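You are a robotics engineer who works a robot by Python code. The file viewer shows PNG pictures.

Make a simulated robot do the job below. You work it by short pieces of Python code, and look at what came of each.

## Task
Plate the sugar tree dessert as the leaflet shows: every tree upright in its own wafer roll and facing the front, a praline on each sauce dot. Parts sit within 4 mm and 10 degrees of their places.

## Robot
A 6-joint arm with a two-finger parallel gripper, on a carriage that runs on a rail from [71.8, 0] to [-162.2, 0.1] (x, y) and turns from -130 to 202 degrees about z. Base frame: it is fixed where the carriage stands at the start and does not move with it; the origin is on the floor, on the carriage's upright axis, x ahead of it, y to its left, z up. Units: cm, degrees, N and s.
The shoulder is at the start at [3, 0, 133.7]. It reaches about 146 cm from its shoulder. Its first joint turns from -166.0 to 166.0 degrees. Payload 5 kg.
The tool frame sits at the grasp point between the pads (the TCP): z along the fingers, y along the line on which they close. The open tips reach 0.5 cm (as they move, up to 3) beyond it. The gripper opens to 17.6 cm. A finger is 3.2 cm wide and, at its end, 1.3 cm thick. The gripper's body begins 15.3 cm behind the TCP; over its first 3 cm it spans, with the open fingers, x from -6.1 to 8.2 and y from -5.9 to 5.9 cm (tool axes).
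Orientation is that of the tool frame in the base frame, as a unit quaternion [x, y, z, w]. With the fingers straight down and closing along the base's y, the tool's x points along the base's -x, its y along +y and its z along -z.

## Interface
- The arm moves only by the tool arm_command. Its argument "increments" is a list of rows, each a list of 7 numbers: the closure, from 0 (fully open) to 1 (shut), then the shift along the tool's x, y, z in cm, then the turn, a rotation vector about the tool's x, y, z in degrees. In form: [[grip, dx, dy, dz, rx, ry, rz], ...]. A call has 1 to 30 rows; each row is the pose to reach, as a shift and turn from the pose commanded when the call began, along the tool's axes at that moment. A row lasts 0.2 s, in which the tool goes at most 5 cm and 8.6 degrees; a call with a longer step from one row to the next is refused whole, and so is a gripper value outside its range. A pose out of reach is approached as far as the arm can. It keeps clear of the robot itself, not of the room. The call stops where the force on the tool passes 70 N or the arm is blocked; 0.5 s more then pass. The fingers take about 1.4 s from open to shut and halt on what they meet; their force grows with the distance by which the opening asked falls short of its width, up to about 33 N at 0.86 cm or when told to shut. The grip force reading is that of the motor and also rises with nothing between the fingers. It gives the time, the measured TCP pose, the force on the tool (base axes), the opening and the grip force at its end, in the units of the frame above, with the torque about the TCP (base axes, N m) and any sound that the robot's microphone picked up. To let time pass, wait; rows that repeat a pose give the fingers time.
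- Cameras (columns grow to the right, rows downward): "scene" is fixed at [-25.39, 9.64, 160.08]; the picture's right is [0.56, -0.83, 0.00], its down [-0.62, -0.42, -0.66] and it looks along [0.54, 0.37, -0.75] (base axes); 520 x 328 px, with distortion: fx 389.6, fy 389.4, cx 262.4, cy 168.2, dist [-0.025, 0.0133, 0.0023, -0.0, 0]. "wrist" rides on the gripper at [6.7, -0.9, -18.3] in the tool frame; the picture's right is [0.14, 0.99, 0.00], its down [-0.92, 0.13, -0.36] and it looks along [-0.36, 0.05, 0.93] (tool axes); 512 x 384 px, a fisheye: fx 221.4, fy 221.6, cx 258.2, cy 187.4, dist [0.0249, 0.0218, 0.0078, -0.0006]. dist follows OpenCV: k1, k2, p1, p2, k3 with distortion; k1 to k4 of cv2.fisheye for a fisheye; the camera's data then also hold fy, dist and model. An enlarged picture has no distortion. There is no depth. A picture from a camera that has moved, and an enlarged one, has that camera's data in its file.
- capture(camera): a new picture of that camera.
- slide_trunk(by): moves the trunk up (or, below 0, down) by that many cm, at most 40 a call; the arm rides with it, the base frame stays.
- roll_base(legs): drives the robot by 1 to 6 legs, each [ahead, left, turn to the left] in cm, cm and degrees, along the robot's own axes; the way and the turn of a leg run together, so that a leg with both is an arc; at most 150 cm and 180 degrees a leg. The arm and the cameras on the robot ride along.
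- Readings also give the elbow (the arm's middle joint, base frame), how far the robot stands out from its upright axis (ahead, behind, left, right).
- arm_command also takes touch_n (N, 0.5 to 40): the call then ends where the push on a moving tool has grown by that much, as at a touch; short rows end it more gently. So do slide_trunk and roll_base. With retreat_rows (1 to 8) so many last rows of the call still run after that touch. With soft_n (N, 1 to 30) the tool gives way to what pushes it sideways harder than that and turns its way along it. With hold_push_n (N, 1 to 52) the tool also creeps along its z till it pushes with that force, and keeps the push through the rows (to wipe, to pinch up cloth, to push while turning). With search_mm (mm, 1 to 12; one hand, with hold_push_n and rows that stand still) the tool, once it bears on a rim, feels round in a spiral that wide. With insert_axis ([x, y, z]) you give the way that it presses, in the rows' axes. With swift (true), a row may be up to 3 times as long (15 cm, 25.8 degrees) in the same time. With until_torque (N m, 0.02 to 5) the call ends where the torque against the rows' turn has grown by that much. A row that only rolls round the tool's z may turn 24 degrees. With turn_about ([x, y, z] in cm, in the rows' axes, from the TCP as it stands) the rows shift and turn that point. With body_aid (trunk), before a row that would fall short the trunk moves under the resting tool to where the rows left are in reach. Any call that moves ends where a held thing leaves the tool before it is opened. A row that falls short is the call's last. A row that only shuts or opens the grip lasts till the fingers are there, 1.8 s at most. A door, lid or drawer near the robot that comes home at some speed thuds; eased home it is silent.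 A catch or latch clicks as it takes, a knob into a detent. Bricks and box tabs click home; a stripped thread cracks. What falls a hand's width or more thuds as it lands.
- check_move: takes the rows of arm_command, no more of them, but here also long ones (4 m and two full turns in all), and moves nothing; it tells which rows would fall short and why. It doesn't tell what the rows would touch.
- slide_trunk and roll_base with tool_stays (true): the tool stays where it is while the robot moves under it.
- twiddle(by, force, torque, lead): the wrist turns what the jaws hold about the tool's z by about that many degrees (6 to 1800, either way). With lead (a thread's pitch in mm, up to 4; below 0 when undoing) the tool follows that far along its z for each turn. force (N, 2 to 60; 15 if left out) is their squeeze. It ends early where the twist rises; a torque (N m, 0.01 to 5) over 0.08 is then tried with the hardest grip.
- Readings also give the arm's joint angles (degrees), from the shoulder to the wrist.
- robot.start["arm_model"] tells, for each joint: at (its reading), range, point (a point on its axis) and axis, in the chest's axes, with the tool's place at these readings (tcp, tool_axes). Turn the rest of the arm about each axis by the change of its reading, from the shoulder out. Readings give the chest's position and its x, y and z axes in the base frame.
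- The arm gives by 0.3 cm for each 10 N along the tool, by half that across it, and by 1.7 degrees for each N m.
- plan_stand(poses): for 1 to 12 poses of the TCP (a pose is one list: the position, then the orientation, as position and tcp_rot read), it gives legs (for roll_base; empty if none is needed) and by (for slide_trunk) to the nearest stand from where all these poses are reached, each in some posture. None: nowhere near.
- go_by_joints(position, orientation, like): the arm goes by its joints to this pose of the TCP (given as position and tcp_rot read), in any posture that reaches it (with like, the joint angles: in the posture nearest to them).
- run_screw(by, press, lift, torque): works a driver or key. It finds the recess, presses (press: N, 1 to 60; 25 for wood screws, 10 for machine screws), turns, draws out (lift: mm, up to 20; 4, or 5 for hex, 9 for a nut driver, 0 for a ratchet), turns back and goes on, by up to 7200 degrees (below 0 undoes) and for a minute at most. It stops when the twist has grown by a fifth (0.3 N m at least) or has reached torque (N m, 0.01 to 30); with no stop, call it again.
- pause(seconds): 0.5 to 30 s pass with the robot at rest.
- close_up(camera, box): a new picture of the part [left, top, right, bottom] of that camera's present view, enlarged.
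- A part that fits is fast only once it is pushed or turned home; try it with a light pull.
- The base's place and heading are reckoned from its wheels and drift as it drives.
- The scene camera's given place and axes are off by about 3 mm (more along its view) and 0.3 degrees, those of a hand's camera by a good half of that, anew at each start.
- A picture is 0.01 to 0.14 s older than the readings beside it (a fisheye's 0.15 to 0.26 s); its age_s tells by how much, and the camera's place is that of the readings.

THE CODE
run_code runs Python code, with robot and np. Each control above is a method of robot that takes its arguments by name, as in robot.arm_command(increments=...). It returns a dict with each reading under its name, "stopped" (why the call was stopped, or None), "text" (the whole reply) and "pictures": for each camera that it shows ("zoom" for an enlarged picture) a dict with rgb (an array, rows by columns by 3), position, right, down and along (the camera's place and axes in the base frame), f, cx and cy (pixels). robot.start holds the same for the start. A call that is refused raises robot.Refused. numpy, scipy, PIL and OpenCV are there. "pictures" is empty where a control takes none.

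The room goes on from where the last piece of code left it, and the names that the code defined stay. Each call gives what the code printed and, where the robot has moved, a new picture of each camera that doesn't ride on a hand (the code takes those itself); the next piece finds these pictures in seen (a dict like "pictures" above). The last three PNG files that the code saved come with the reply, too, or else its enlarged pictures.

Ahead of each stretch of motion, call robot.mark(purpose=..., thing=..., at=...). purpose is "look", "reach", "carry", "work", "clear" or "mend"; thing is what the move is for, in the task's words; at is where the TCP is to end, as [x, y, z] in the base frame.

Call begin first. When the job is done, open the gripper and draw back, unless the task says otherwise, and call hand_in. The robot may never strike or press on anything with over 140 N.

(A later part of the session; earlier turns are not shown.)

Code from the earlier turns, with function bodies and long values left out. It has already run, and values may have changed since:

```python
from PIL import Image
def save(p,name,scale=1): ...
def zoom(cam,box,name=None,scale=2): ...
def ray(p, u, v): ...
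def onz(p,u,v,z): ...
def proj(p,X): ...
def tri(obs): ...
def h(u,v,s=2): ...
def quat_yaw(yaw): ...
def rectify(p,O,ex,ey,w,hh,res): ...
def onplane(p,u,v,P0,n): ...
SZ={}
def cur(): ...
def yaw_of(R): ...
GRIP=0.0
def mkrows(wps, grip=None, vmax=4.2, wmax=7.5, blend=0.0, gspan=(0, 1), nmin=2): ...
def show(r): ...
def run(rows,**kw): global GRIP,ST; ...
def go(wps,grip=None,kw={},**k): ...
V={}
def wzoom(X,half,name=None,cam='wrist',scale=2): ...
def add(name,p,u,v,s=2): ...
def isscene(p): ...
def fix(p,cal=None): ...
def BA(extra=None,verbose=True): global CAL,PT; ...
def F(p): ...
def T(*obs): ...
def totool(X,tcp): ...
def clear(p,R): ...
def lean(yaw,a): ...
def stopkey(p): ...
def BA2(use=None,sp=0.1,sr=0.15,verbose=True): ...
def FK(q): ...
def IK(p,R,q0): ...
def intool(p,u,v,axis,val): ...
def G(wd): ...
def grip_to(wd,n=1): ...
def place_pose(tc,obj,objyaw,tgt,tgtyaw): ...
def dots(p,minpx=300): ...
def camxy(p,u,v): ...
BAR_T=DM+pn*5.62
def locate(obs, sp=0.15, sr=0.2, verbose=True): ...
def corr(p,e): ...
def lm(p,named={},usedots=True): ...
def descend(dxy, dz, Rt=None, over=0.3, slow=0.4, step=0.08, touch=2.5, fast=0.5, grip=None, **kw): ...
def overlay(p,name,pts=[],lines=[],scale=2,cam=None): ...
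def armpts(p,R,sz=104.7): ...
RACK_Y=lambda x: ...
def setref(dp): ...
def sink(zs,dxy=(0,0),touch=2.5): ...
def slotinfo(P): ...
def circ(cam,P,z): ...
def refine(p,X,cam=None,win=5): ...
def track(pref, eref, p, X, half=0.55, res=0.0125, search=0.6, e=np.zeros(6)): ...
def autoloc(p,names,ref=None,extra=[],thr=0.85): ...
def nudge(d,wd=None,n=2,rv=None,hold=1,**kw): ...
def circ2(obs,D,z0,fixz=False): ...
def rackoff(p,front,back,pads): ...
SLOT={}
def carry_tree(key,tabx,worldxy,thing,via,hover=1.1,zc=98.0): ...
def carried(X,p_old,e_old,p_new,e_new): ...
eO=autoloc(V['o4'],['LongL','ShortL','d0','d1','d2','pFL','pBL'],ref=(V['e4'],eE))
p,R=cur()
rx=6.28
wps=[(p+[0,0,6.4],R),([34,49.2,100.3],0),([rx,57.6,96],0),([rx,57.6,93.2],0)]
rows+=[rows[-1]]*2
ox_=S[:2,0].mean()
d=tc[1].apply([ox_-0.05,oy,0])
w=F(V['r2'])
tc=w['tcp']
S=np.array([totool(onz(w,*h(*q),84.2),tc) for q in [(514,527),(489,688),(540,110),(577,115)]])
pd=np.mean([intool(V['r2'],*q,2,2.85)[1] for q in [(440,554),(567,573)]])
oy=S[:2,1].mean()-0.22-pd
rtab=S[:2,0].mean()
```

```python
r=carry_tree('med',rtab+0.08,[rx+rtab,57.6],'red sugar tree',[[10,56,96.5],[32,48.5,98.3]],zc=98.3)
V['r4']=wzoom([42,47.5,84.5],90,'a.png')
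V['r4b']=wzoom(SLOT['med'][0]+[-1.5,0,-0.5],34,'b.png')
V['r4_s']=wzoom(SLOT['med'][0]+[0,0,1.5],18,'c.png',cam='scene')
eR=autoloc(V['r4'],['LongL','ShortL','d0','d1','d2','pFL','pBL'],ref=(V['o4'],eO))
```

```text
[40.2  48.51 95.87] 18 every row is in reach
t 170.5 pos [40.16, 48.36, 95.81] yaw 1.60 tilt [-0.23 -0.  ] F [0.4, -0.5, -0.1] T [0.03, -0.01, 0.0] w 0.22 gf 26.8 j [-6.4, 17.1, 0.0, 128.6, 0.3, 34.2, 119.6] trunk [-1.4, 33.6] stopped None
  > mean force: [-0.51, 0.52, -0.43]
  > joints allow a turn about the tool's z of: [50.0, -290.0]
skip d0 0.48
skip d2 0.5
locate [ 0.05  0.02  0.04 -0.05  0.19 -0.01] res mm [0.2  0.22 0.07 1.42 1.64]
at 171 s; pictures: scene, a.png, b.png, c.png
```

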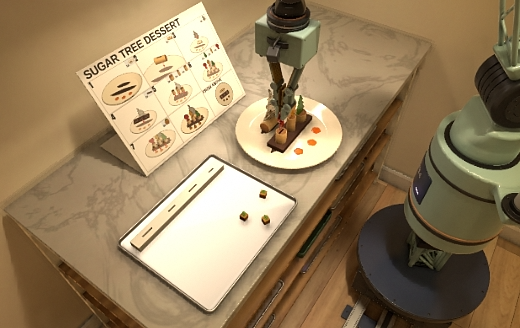

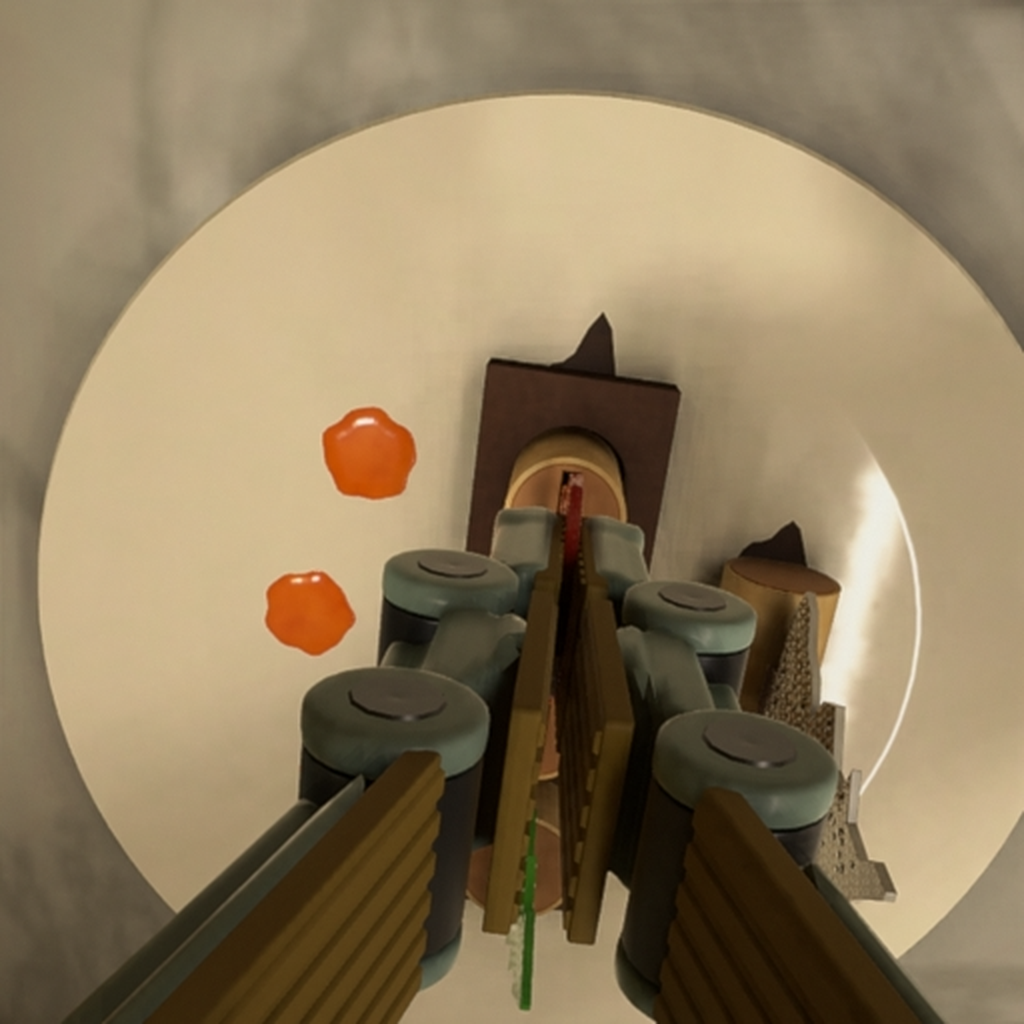

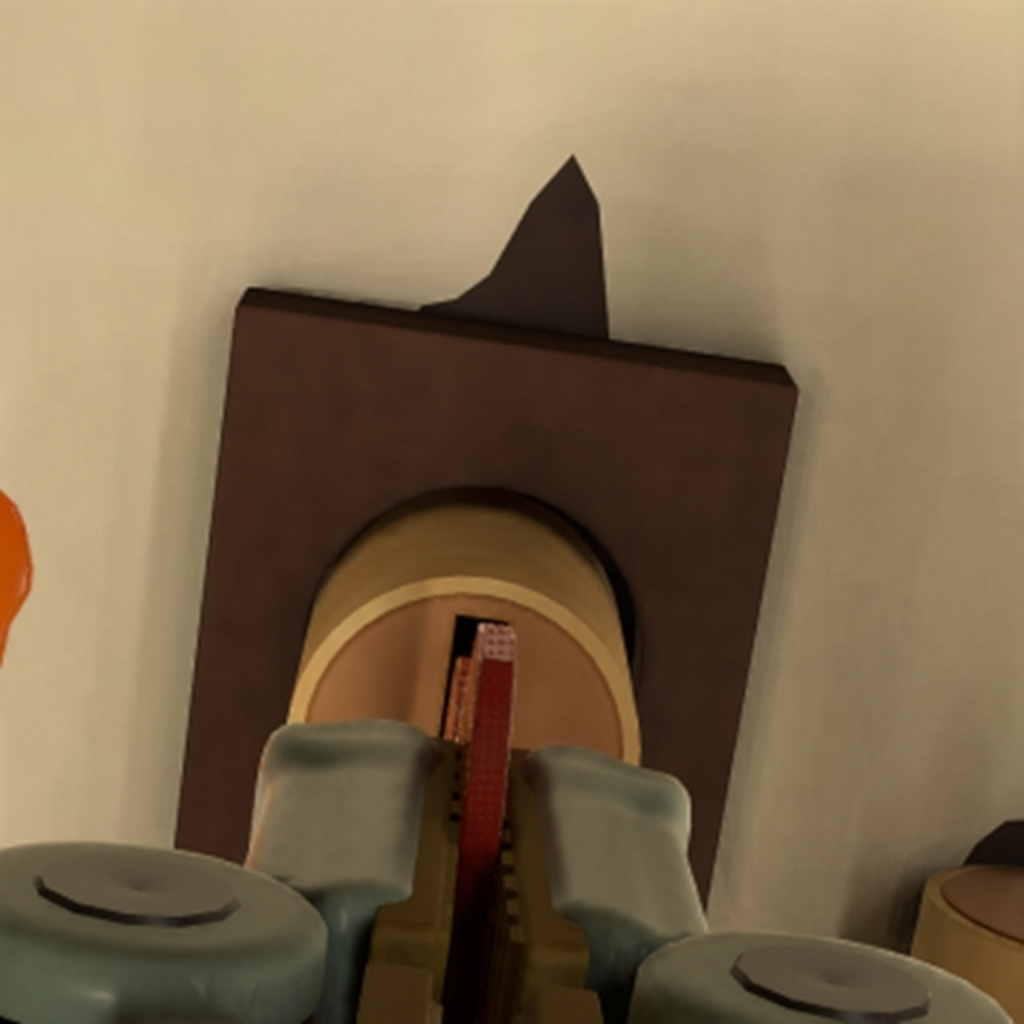

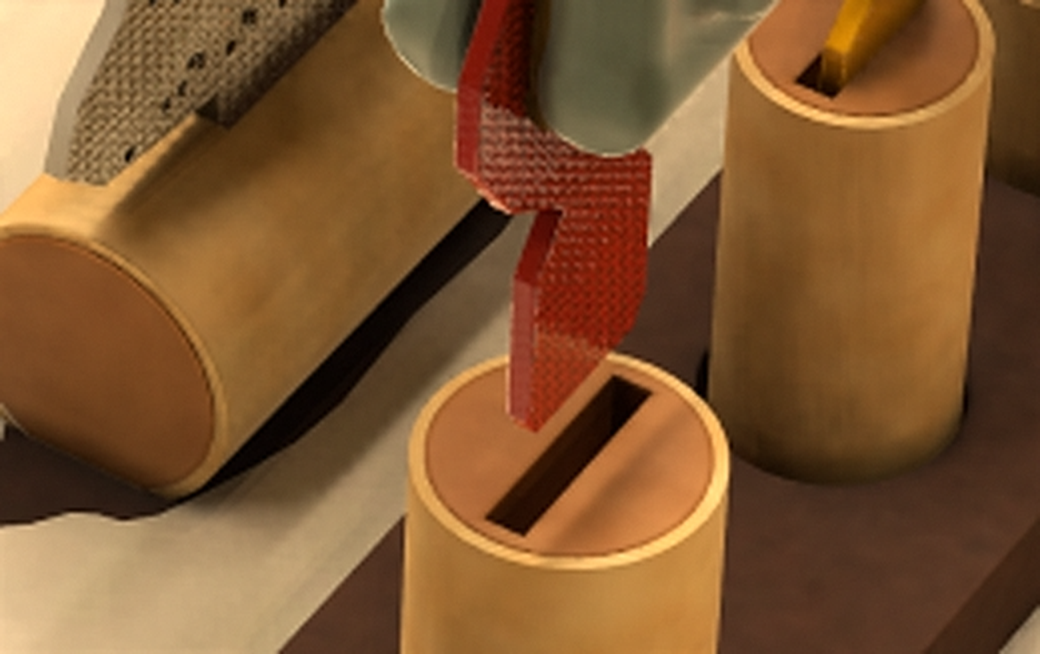

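```python
eR=locate(lm(V['r4'],dict(ShortL=(793,521)))+lm(V['r4b'],dict(LongL=(573,154),pFL=(237,308),pBL=(799,389)),usedots=False))
w=corr(V['r4b'],eR); s=F(V['r4_s'])
print('slot FL',tri([(w,*h(456,614)),(s,*h(527,535))]))
Sc=np.array([onz(s,*h(*q),87.97) for q in [(484,518),(527,535),(654,394),(611,376)]]); print(Sc,slotinfo(Sc))
A=tri([(w,*h(456,658)),(s,*h(532,412))]); print('tab',A)
print('crown',tri([(w,*h(479,622)),(s,*h(476,172))]),tri([(w,*h(515,627)),(s,*h(456,164))]))
yb=A[0][1]
Image.fromarray(rectify(s,np.array([37,yb,87.0]),np.array([1.,0,0]),np.array([0,0,1.]),6,6,0.0075)).save('c.png')
```

```text
locate [-0.09 -0.02 -0.06  0.05 -0.05 -0.01] res mm [0.1  0.19 0.05 0.28 0.73 0.72]
slot FL (array([38.88, 48.23, 87.97]), [0.013, 0.013])
[[38.86 48.68 87.97]
 [38.89 48.22 87.97]
 [41.17 48.28 87.97]
 [41.15 48.74 87.97]] (array([40.02, 48.48, 87.97]), np.float64(1.467909446184303), np.float64(2.284834736118688))
tab (array([38.89, 48.25, 89.52]), [0.008, 0.008])
crown (array([37.75, 48.24, 93.31]), [0.011, 0.011]) (array([37.75, 48.47, 93.28]), [0.002, 0.002])
at 171 s; pictures: c.png
```

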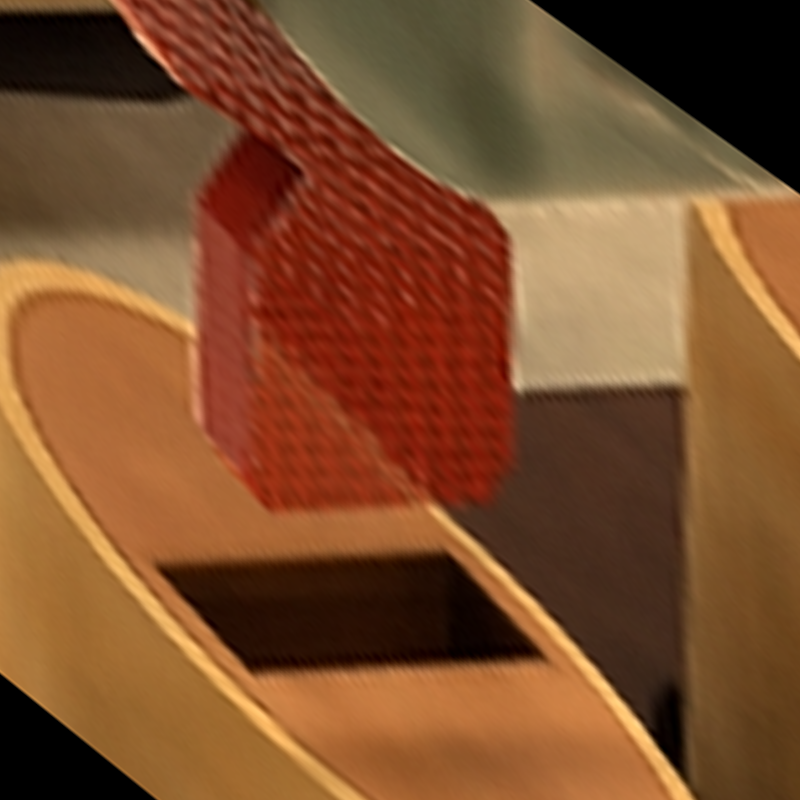

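```python
import inspect
print(cur())
```

```text
(array([40.16, 48.36, 95.81]), Rotation.from_matrix(array([[-1.  , -0.03, -0.  ],
                            [-0.03,  1.  , -0.  ],
                            [ 0.  ,  0.  , -1.  ]])))
at 171 s; pictures: none, as the robot has not moved
```

```python
TAB=np.array([39.89,48.40,89.17])
robot.mark(purpose='carry',thing='red sugar tree',at=[40.28,48.43,93.2])
nudge([0.12,0.07,-0.88],n=3,hold=2)
V['r5']=wzoom([40.02,48.48,88.3],45,'r5.png')
V['r5b']=robot.capture(camera='wrist')['pictures']['wrist']
eR5=autoloc(V['r5b'],['LongL','ShortL','d0','d1','pFL','pBL'],ref=(V['r4'],eR))
print(eR5)
print(carried(TAB,V['r4'],eR,V['r5b'],eR5))
print(V['r4']['rgb'].shape,V['r4b']['rgb'].shape)
```

```text
t 171.6 pos [40.42, 48.59, 95.08] yaw 1.38 tilt [-0.34 -0.12] F [-0.5, 0.2, -0.1] T [0.0, 0.0, 0.0] w 0.22 gf 26.7 j [-6.1, 17.8, 0.0, 129.0, 0.5, 33.1, 119.2] trunk [-1.4, 33.6] stopped None
  > mean force: [-0.41, -0.12, -0.71]
  > joints allow a turn about the tool's z of: [50.0, -290.0]
locate [-0.   -0.02 -0.04  0.03 -0.16  0.24] res mm [0.18 0.19 0.07 0.14 0.33 0.47]
[-0.   -0.02 -0.04  0.03 -0.16  0.24]
[40.08 48.58 88.33]
(512, 512, 3) (512, 512, 3)
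at 172 s; pictures: scene, r5.png
```

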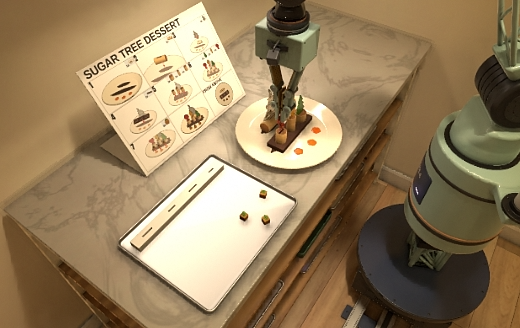

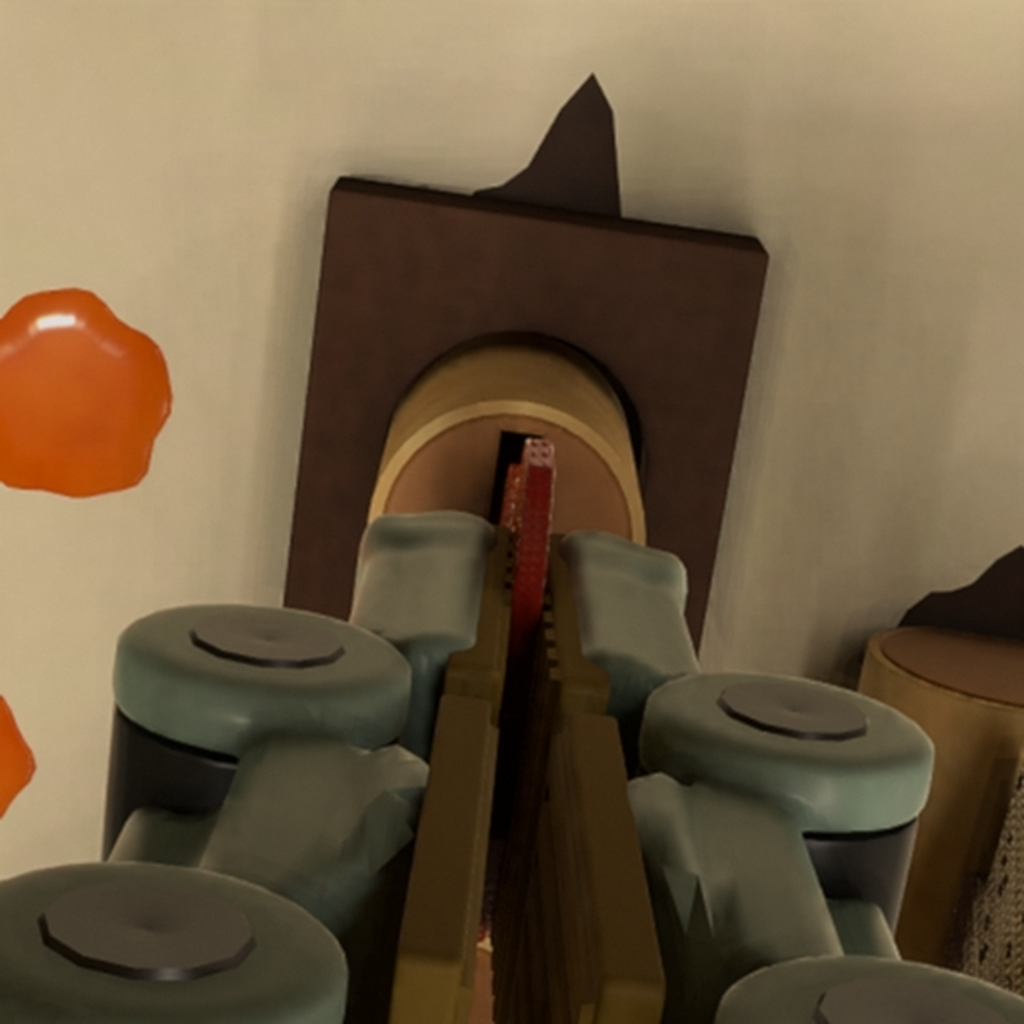

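```python
V['r5z']=wzoom([39.0,48.48,88.1],14,'r5z.png')
eR5=autoloc(V['r5'],['LongL','ShortL','d0','d1','pFL','pBL'],ref=(V['r4'],eR))
print(carried(TAB,V['r4'],eR,V['r5'],eR5))
c=corr(V['r5z'],eR5)
for X in ([38.87,48.48-0.03-0.225,87.97],[38.87,48.48-0.03+0.225,87.97],[39.08,48.58-0.03-0.15,88.33],[39.08,48.58-0.03+0.15,88.33]):
    print(X,proj(c,np.array(X))[0]*2)
```

```text
skip d0 0.31
locate [ 0.04 -0.04 -0.05 -0.06 -0.04  0.06] res mm [0.03 0.04 0.05]
[40.08 48.5  88.31]
[38.87, 48.224999999999994, 87.97] [467.48 513.8 ]
[38.87, 48.675, 87.97] [533.96 524.7 ]
[39.08, 48.4, 88.33] [487.99 560.71]
[39.08, 48.699999999999996, 88.33] [532.75 568.02]
at 172 s; pictures: r5z.png
```

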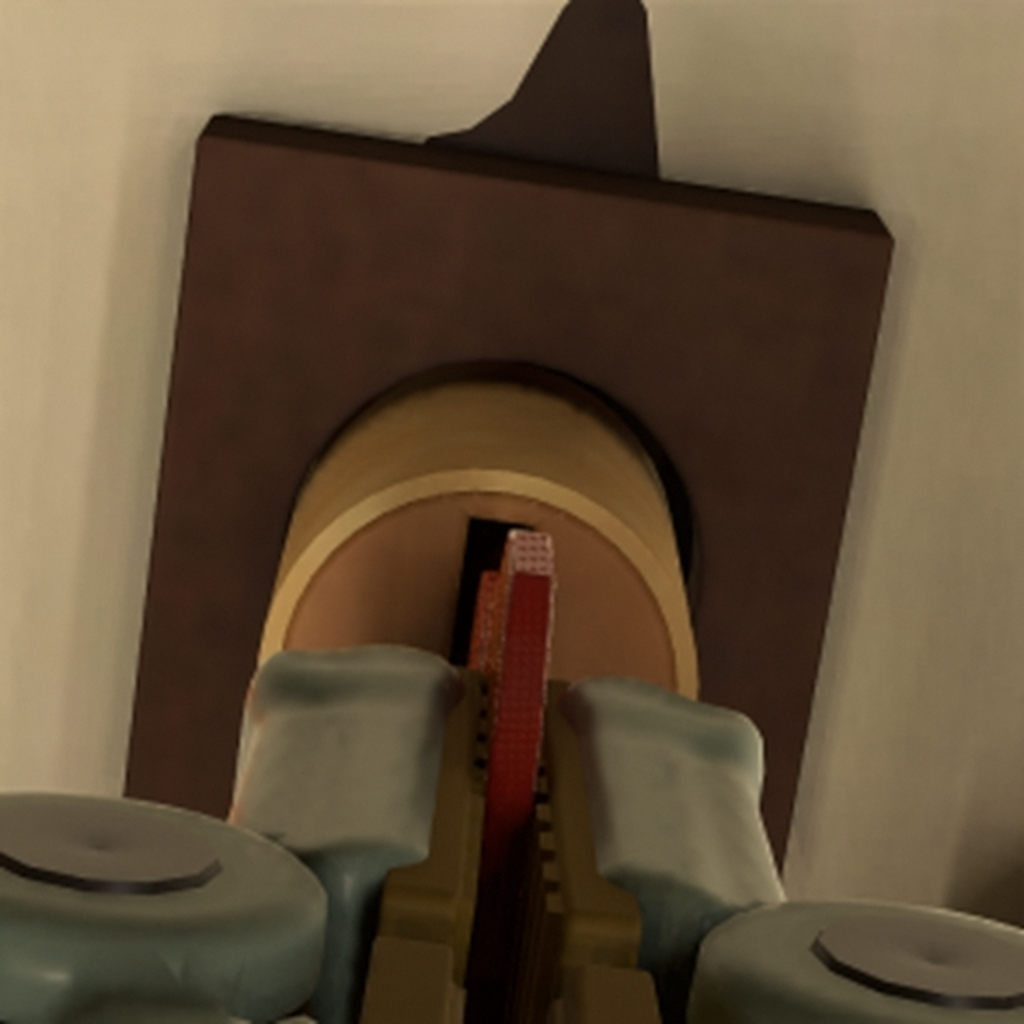

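```python
c=corr(V['r5z'],eR5)
print('slot',onz(c,*h(470,517),87.97),onz(c,*h(536,526),87.97))
for z in (88.2,88.31,88.45): print('tab',onz(c,*h(482,571),z))
print(c['position'])
```

```text
slot [38.88 48.24 87.97] [38.87 48.69 87.97]
tab [39.18 48.37 88.2 ]
tab [39.16 48.37 88.31]
tab [39.12 48.37 88.45]
[ 33.47  47.6  113.2 ]
at 172 s; pictures: none, as the robot has not moved
```

```python
r=sink([0.1,0.2,0.3,0.45,0.65,0.9,1.15,1.4,1.55]+list(np.arange(1.65,2.45,0.08)),dxy=(-0.08,-0.05),touch=3)
V['r6']=wzoom([40.02,48.48,88.3],45,'r6.png')
e6=autoloc(V['r6'],['LongL','ShortL','d0','d1','pFL','pBL'],ref=(V['r4'],eR))
print(carried(TAB,V['r4'],eR,V['r6'],e6))
```

```text
t 174.9 pos [40.39, 48.55, 93.17] yaw 1.38 tilt [-0.34 -0.12] F [0.1, 0.6, 0.9] T [-0.02, -0.02, 0.0] w 0.22 gf 26.3 j [-6.2, 19.3, 0.0, 129.9, 0.6, 30.8, 119.3] trunk [-1.4, 33.6] stopped stopped in row 14: the force on the tool changed by as much as was asked; the commanded pose now lies on the row's line, as far along as the tool got
  > joints allow a turn about the tool's z of: [50.0, -290.0]
  > stopped in row 14: the force on the tool changed by as much as was asked; the commanded pose now lies on the row's line, as far along as the tool got
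went down 1.9099999999999966
skip d0 0.26
locate [ 0.   -0.03 -0.03 -0.02  0.07 -0.01] res mm [0.82 0.11 0.17]
[40.01 48.51 86.57]
at 175 s; pictures: scene, r6.png
```

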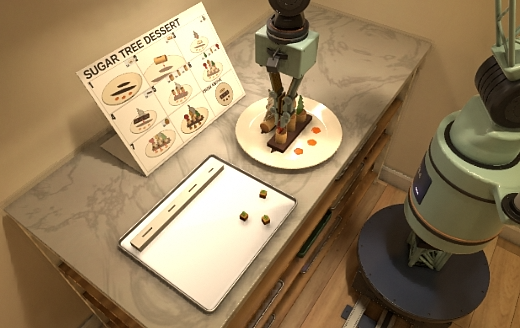

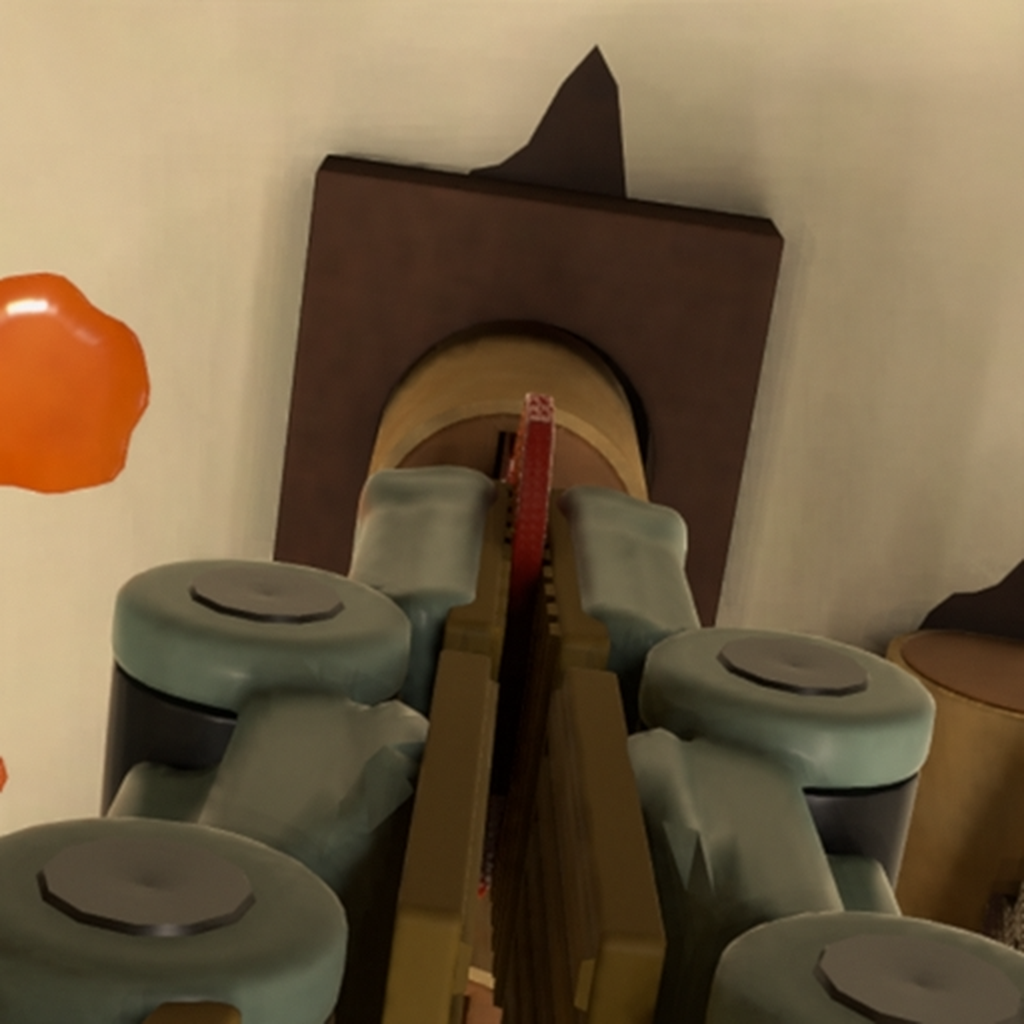

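```python
SZ['pral3']=wzoom([18.5,40.5,83],45,'pral3.png',cam='scene')
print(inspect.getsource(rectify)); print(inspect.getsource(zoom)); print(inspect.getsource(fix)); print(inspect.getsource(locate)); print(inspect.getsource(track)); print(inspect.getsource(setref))
save(V['p3_pral']['rgb'],'p3.png') if 'rgb' in V['p3_pral'] else None
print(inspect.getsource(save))
```

```text
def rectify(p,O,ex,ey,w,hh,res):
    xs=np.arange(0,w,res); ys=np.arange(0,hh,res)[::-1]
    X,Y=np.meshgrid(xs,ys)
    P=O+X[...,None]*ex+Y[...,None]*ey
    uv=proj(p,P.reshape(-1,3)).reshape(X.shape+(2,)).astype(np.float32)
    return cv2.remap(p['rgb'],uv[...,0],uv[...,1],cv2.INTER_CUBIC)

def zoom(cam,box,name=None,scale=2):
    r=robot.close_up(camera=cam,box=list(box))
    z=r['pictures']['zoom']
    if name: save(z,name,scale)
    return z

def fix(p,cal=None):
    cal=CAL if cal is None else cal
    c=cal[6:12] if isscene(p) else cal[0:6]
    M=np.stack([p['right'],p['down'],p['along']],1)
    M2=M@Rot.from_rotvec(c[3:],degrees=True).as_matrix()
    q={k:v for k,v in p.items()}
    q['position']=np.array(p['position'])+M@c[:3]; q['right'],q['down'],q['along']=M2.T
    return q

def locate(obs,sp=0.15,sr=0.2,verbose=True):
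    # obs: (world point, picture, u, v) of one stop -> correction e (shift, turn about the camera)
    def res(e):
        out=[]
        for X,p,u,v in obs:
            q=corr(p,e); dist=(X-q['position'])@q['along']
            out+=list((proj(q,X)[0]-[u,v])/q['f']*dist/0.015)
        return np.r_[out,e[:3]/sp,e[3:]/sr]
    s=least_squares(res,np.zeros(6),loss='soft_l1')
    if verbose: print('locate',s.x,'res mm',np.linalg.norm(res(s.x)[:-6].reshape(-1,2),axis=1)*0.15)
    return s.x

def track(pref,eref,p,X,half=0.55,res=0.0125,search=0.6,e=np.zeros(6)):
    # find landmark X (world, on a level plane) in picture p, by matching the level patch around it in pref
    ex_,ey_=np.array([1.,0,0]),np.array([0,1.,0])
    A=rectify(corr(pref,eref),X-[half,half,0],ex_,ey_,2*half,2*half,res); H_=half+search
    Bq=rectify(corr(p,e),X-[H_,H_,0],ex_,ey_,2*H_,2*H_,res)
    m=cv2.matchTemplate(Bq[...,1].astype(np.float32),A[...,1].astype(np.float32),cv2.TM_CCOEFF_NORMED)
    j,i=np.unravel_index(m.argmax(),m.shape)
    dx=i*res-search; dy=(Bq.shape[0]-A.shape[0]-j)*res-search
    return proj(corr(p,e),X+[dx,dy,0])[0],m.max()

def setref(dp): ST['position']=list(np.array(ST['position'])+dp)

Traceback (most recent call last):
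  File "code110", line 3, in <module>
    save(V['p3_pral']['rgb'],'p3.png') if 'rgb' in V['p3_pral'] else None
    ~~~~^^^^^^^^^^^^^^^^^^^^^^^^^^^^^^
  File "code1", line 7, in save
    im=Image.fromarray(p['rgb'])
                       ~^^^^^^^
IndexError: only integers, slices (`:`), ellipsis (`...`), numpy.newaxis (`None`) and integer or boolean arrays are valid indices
at 175 s; pictures: pral3.png
```

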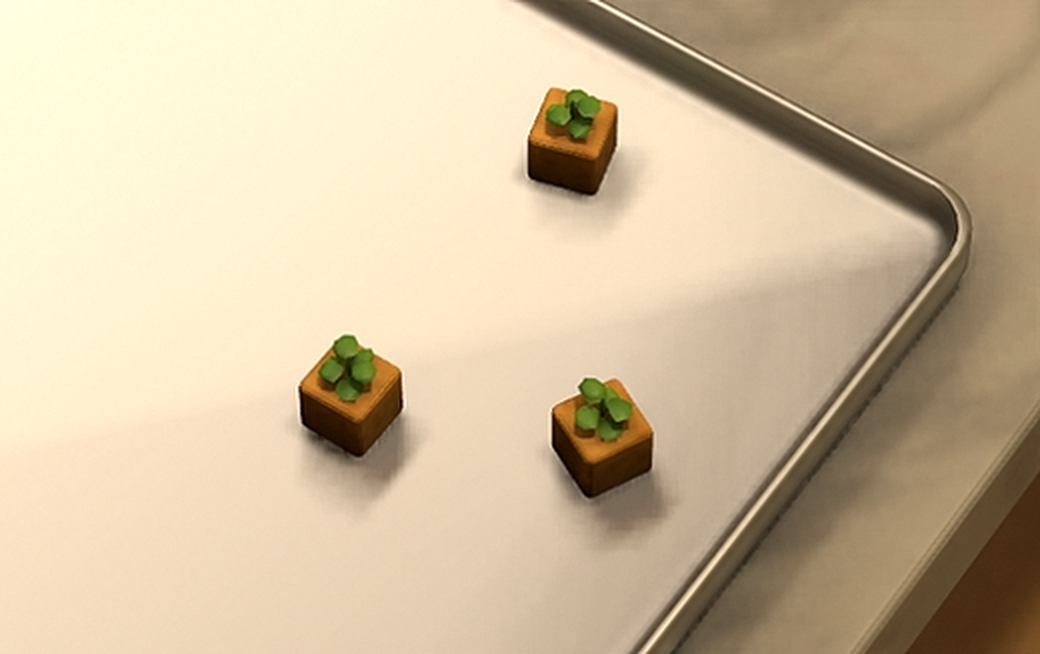

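```python
ex_,ey_=np.array([1.,0,0]),np.array([0,1.,0])
S=F(SZ['pral3'])
for nm,pts in dict(A=[(298,388),(355,421),(404,371)],B=[(551,412),(591,461),(655,432),(617,377)],C=[(526,139),(598,161),(620,105),(551,87)]).items():
    print(nm,[onz(S,*h(*q),84.0)[:2] for q in pts])
print('bottoms',[onz(S,*h(*q),82.5)[:2] for q in [(359,458),(302,423),(403,408),(589,499),(653,468),(596,196),(527,176)]])
print('rim',[onz(S,*h(*q),83.3)[:2] for q in [(600,5),(920,175),(665,620),(950,270)]])
print('floor edge',[onz(S,*h(*q),82.5)[:2] for q in [(540,15),(900,215)]])
ims=[]
for p in (SZ['pral3'],V['p3_pral'],V['b1_pral']):
    ims.append(rectify(F(p),np.array([12,33,84.0]),ex_,ey_,16,13,0.025))
    print(p['position'])
Image.fromarray(np.concatenate(ims,1)).save('pr.png')
```

```text
A [array([13.9 , 43.22]), array([13.92, 41.79]), array([15.46, 41.69])]
B [array([16.35, 38.66]), array([15.84, 37.33]), array([17.14, 36.66]), array([17.81, 38.04])]
C [array([21.74, 43.03]), array([22.13, 41.45]), array([23.63, 41.9 ]), array([23.2 , 43.39])]
bottoms [array([14.01, 41.82]), array([14.04, 43.29]), array([15.52, 41.8 ]), array([15.87, 37.39]), array([17.23, 36.74]), array([22.27, 41.58]), array([21.87, 43.1 ])]
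rim [array([26.14, 44.11]), array([26.16, 35.88]), array([13.98, 34.29]), array([24.41, 34.07])]
floor edge [array([25.68, 45.41]), array([25.55, 35.95])]
[-25.39   9.64 160.08]
[ 16.46  56.04 121.37]
[  3.71  33.92 104.65]
at 175 s; pictures: pr.png
```

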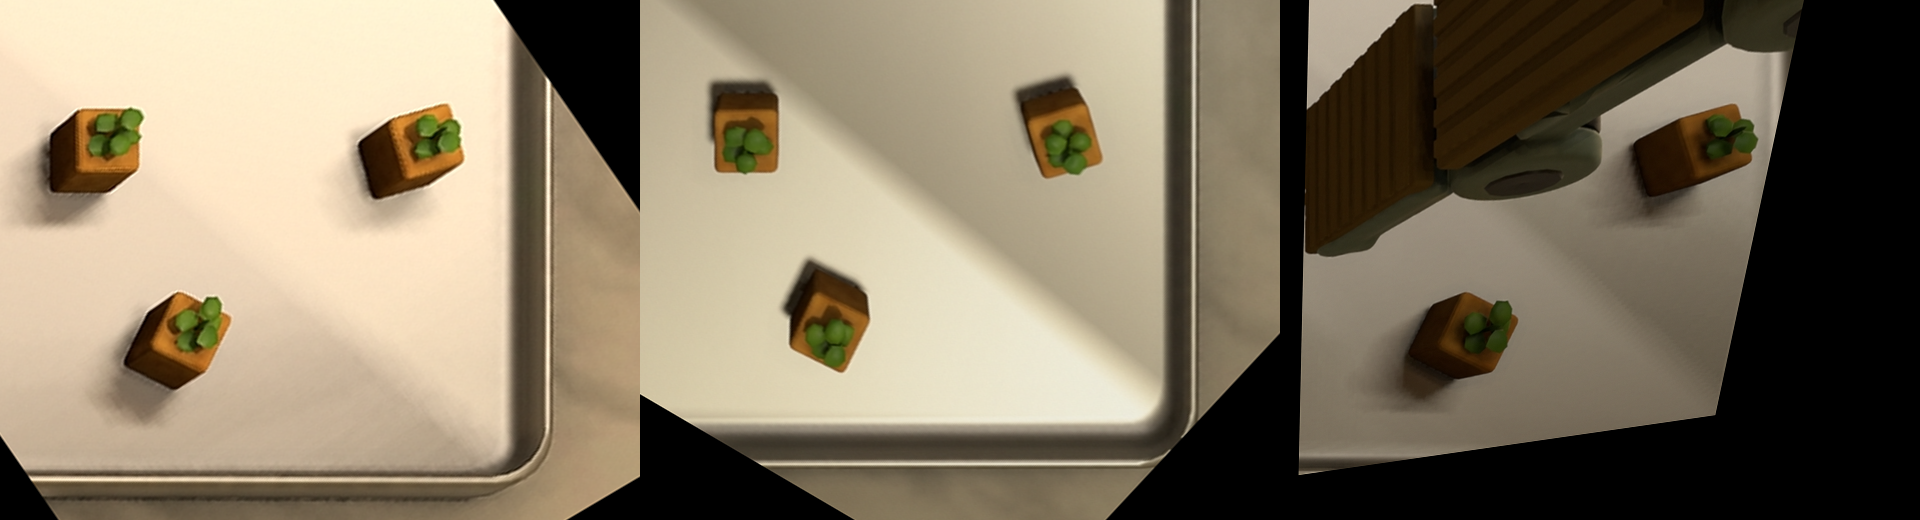

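```python
PR=dict(A=(np.array([14.68,42.48]),0.),B=(np.array([16.8,37.7]),-27.),C=(np.array([22.68,42.45]),17.))
p0,R0=cur()
robot.mark(purpose='clear',thing='red sugar tree',at=[float(p0[0]),float(p0[1]),float(p0[2]+5)])
run([[G(wd),0,0,0,0,0,0] for wd in (0.45,1.0,2.5)])
V['r7']=wzoom([40.02,48.48,88.3],45,'r7.png')
```

```text
t 181.0 pos [40.39, 48.55, 93.18] yaw 1.38 tilt [-0.34 -0.12] F [-0.1, -0.7, 0.3] T [-0.06, 0.04, 0.01] w 2.53 gf 0.3 j [-6.2, 19.3, 0.0, 129.9, 0.5, 30.8, 119.3] trunk [-1.4, 33.6] stopped None
  > mean force: [-0.07, 0.05, 0.33]
  > joints allow a turn about the tool's z of: [50.0, -290.0]
at 181 s; pictures: scene, r7.png
```

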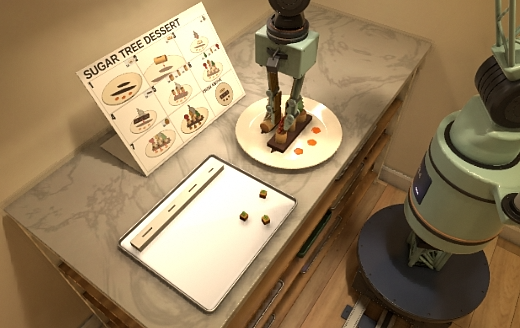

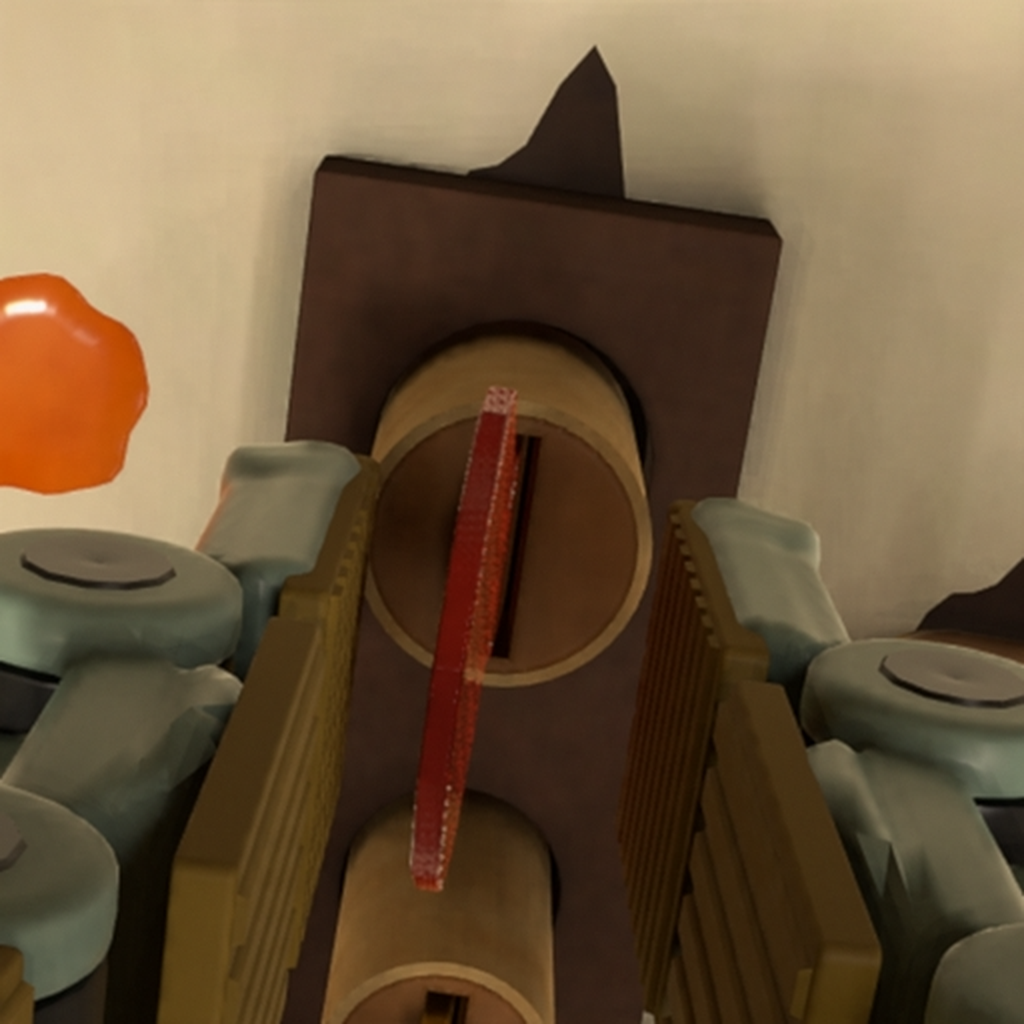

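```python
def gpose(k,yaw,z,off=0.0):
    # TCP for praline k; off = cube's place along the tool's x
    R=quat_yaw(yaw); c=np.r_[PR[k][0],z]
    return c-R.apply([off,0,0])
p0,R0=cur()
hv=gpose('C',17,88.3,off=0.0)
rows=mkrows([(p0+[0,0,5.6],R0),([hv[0]+2,hv[1]+0.7,94.0],17),(hv,17)],blend=2.0,vmax=3.6)
P=np.array([p0+R0.apply(r_[1:4]) for r_ in rows]); print(np.round(P,1))
print(robot.check_move(increments=rows)['text'][:300])
n1=int(np.argmax(P[:,2]))+1; print(n1)
```

```text
[[40.4 48.6 94.3]
 [40.4 48.6 96.7]
 [38.2 47.8 98.1]
 [35.1 46.7 97.2]
 [32.  45.7 96.2]
 [28.9 44.6 95.3]
 [25.8 43.5 94.3]
 [23.8 42.9 91.6]
 [23.1 42.6 89.4]
 [22.7 42.4 88.3]]
every row is in reach
3
at 181 s; pictures: scene
```

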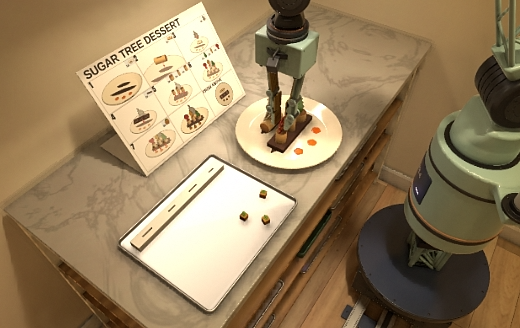

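```python
rows=mkrows([(p0+[0,0,7.0],R0),([hv[0]+2,hv[1]+0.7,94.0],17),(hv,17)],blend=2.0,vmax=3.6)
P=np.array([p0+R0.apply(r_[1:4]) for r_ in rows]); print(np.round(P,1))
robot.mark(purpose='reach',thing='praline',at=[float(hv[0]),float(hv[1]),85.7])
run(rows+[rows[-1]])
V['c1']=wzoom([22.68,42.45,83.5],40,'c1.png')
V['c1_s']=wzoom([45,47,88],45,'c1s.png',cam='scene')
```

```text
[[40.4 48.6 94.3]
 [40.4 48.6 96.5]
 [39.8 48.4 99.6]
 [36.9 47.3 98.8]
 [34.  46.4 97.7]
 [31.1 45.4 96.5]
 [28.2 44.4 95.4]
 [25.4 43.4 94.1]
 [23.8 42.8 91.4]
 [23.  42.6 89.3]
 [22.7 42.4 88.3]]
t 183.8 pos [22.8, 42.41, 87.98] yaw 17.14 tilt [0.23 0.03] F [-0.2, -0.2, 0.3] T [0.0, 0.02, 0.03] w 2.48 gf 0.1 j [-24.0, 27.2, 0.0, 123.8, -0.2, 29.2, 121.9] trunk [-1.4, 33.6] stopped None
  > joints allow a turn about the tool's z of: [50.0, -290.0]
at 184 s; pictures: scene, c1.png, c1s.png
```

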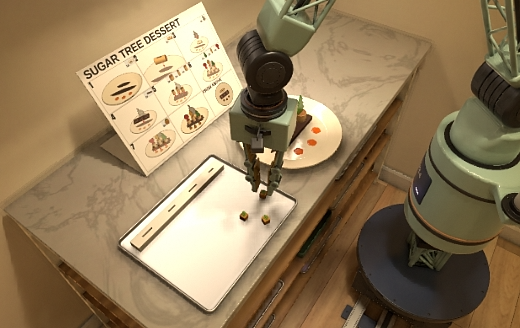

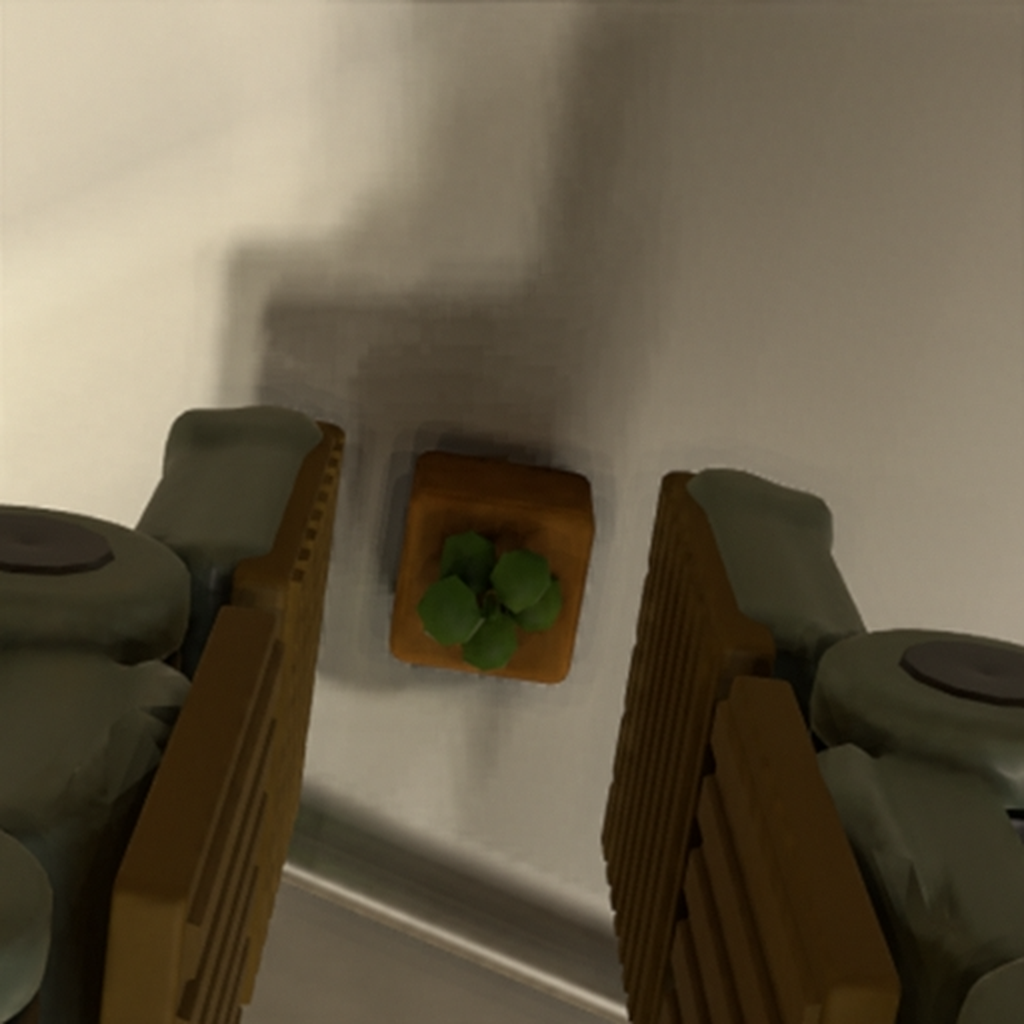

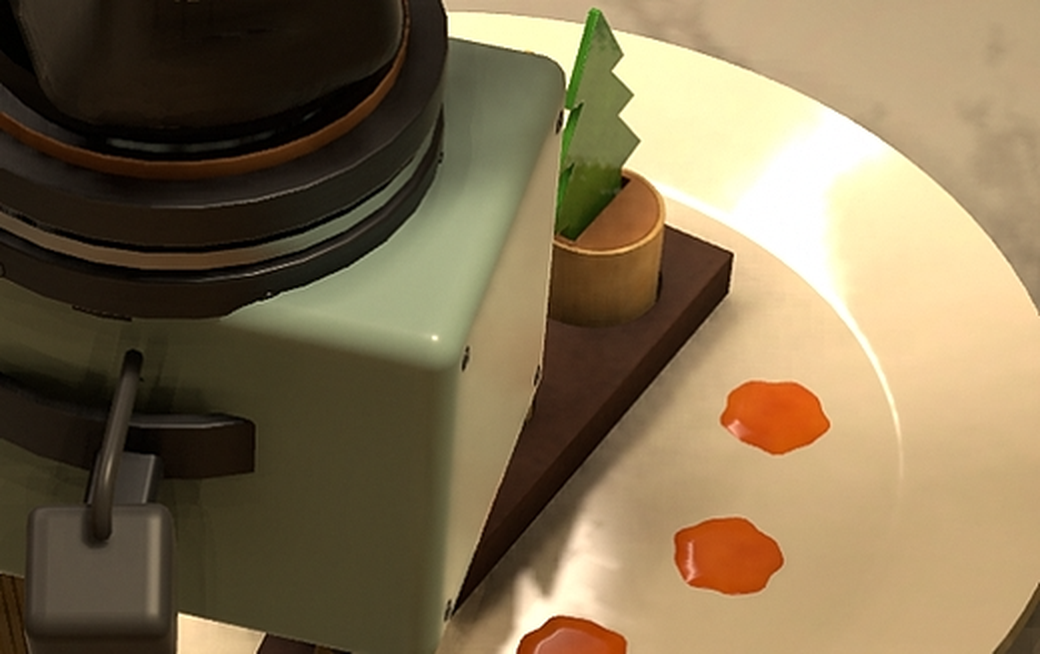

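```python
c=F(V['c1'])
def linefit(c,a,b,z): 
    A=onz(c,*h(*a),z); B=onz(c,*h(*b),z); return A,B,np.degrees(np.arctan2(*(B-A)[1::-1]))
print(linefit(c,(411,503),(391,648),84.0))
print(linefit(c,(595,527),(570,672),84.0))
print(linefit(c,(405,661),(556,683),84.0))
print(linefit(c,(430,452),(578,473),82.5))
p0,R0=cur()
tl=lambda X: R0.inv().apply(X-p0)
for q,z in [((411,503),84),((391,648),84),((595,527),84),((570,672),84),((405,661),84),((556,683),84),((430,452),82.5),((578,473),82.5)]: print(q,tl(onz(c,*h(*q),z)))
for q in [(343,430),(664,477),(603,838),(298,800)]: print('pad',tl(onz(c,*h(*q),p0[2]-2.9)))
```

```text
(array([22.48, 41.56, 84.  ]), array([23.73, 41.94, 84.  ]), np.float64(16.876133485027474))
(array([22.01, 43.06, 84.  ]), array([23.27, 43.43, 84.  ]), np.float64(16.419060848723987))
(array([23.79, 42.1 , 84.  ]), array([23.42, 43.37, 84.  ]), np.float64(106.35833745450535))
(array([22.39, 41.66, 82.5 ]), array([22.  , 42.94, 82.5 ]), np.float64(106.8181510307694))
(411, 503) [ 0.57 -0.71  3.98]
(391, 648) [-0.74 -0.72  3.98]
(595, 527) [0.58 0.86 3.98]
(570, 672) [-0.74  0.84  3.98]
(405, 661) [-0.84 -0.58  3.98]
(556, 683) [-0.85  0.73  3.98]
(430, 452) [ 0.64 -0.59  5.48]
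(578, 473) [0.63 0.74 5.48]
pad [ 1.4  -1.33  2.9 ]
pad [1.37 1.26 2.89]
pad [-1.79  1.25  2.91]
pad [-1.81 -1.33  2.91]
at 184 s; pictures: none, as the robot has not moved
```

```python
def grab(dy,dz,dyaw=0,dx=0,wd=1.2):
    p0,R0=cur()
    rows=[]
    for f,z in ((0.6,0.3),(1,0.65),(1,0.9),(1,1.0)):
        d=R0.apply([dx*f,dy*f,0]); d[2]=-dz*z
        rows.append([GRIP]+[float(x) for x in R0.inv().apply(d)]+[0,0,float(-dyaw*f)])
    r=run(rows,touch_n=5)
    if r['stopped']: return r
    return run([[G(w_),0,0,0,0,0,0] for w_ in (1.75,wd,wd)])
r=grab(0.11,2.35,dyaw=-0.5)
V['c2']=wzoom([22.68,42.45,83.5],40,'c2.png')
```

```text
t 185.2 pos [22.74, 42.44, 85.81] yaw 16.68 tilt [ 0.13 -0.1 ] F [-0.8, 0.1, 0.5] T [-0.02, -0.01, 0.03] w 2.48 gf 0.1 j [-23.9, 29.2, 0.0, 124.4, -0.1, 26.5, 122.3] trunk [-1.4, 33.6] stopped None
  > joints allow a turn about the tool's z of: [50.0, -290.0]
t 186.3 pos [22.75, 42.44, 85.83] yaw 16.68 tilt [ 0.13 -0.1 ] F [-0.3, -0.4, -0.3] T [0.01, -0.03, -0.02] w 1.6 gf 12.2 j [-23.9, 29.2, 0.0, 124.4, -0.1, 26.5, 122.4] trunk [-1.4, 33.6] stopped None
  > mean force: [0.02, 0.07, -0.35]
  > joints allow a turn about the tool's z of: [50.0, -290.0]
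at 186 s; pictures: scene, c2.png
```

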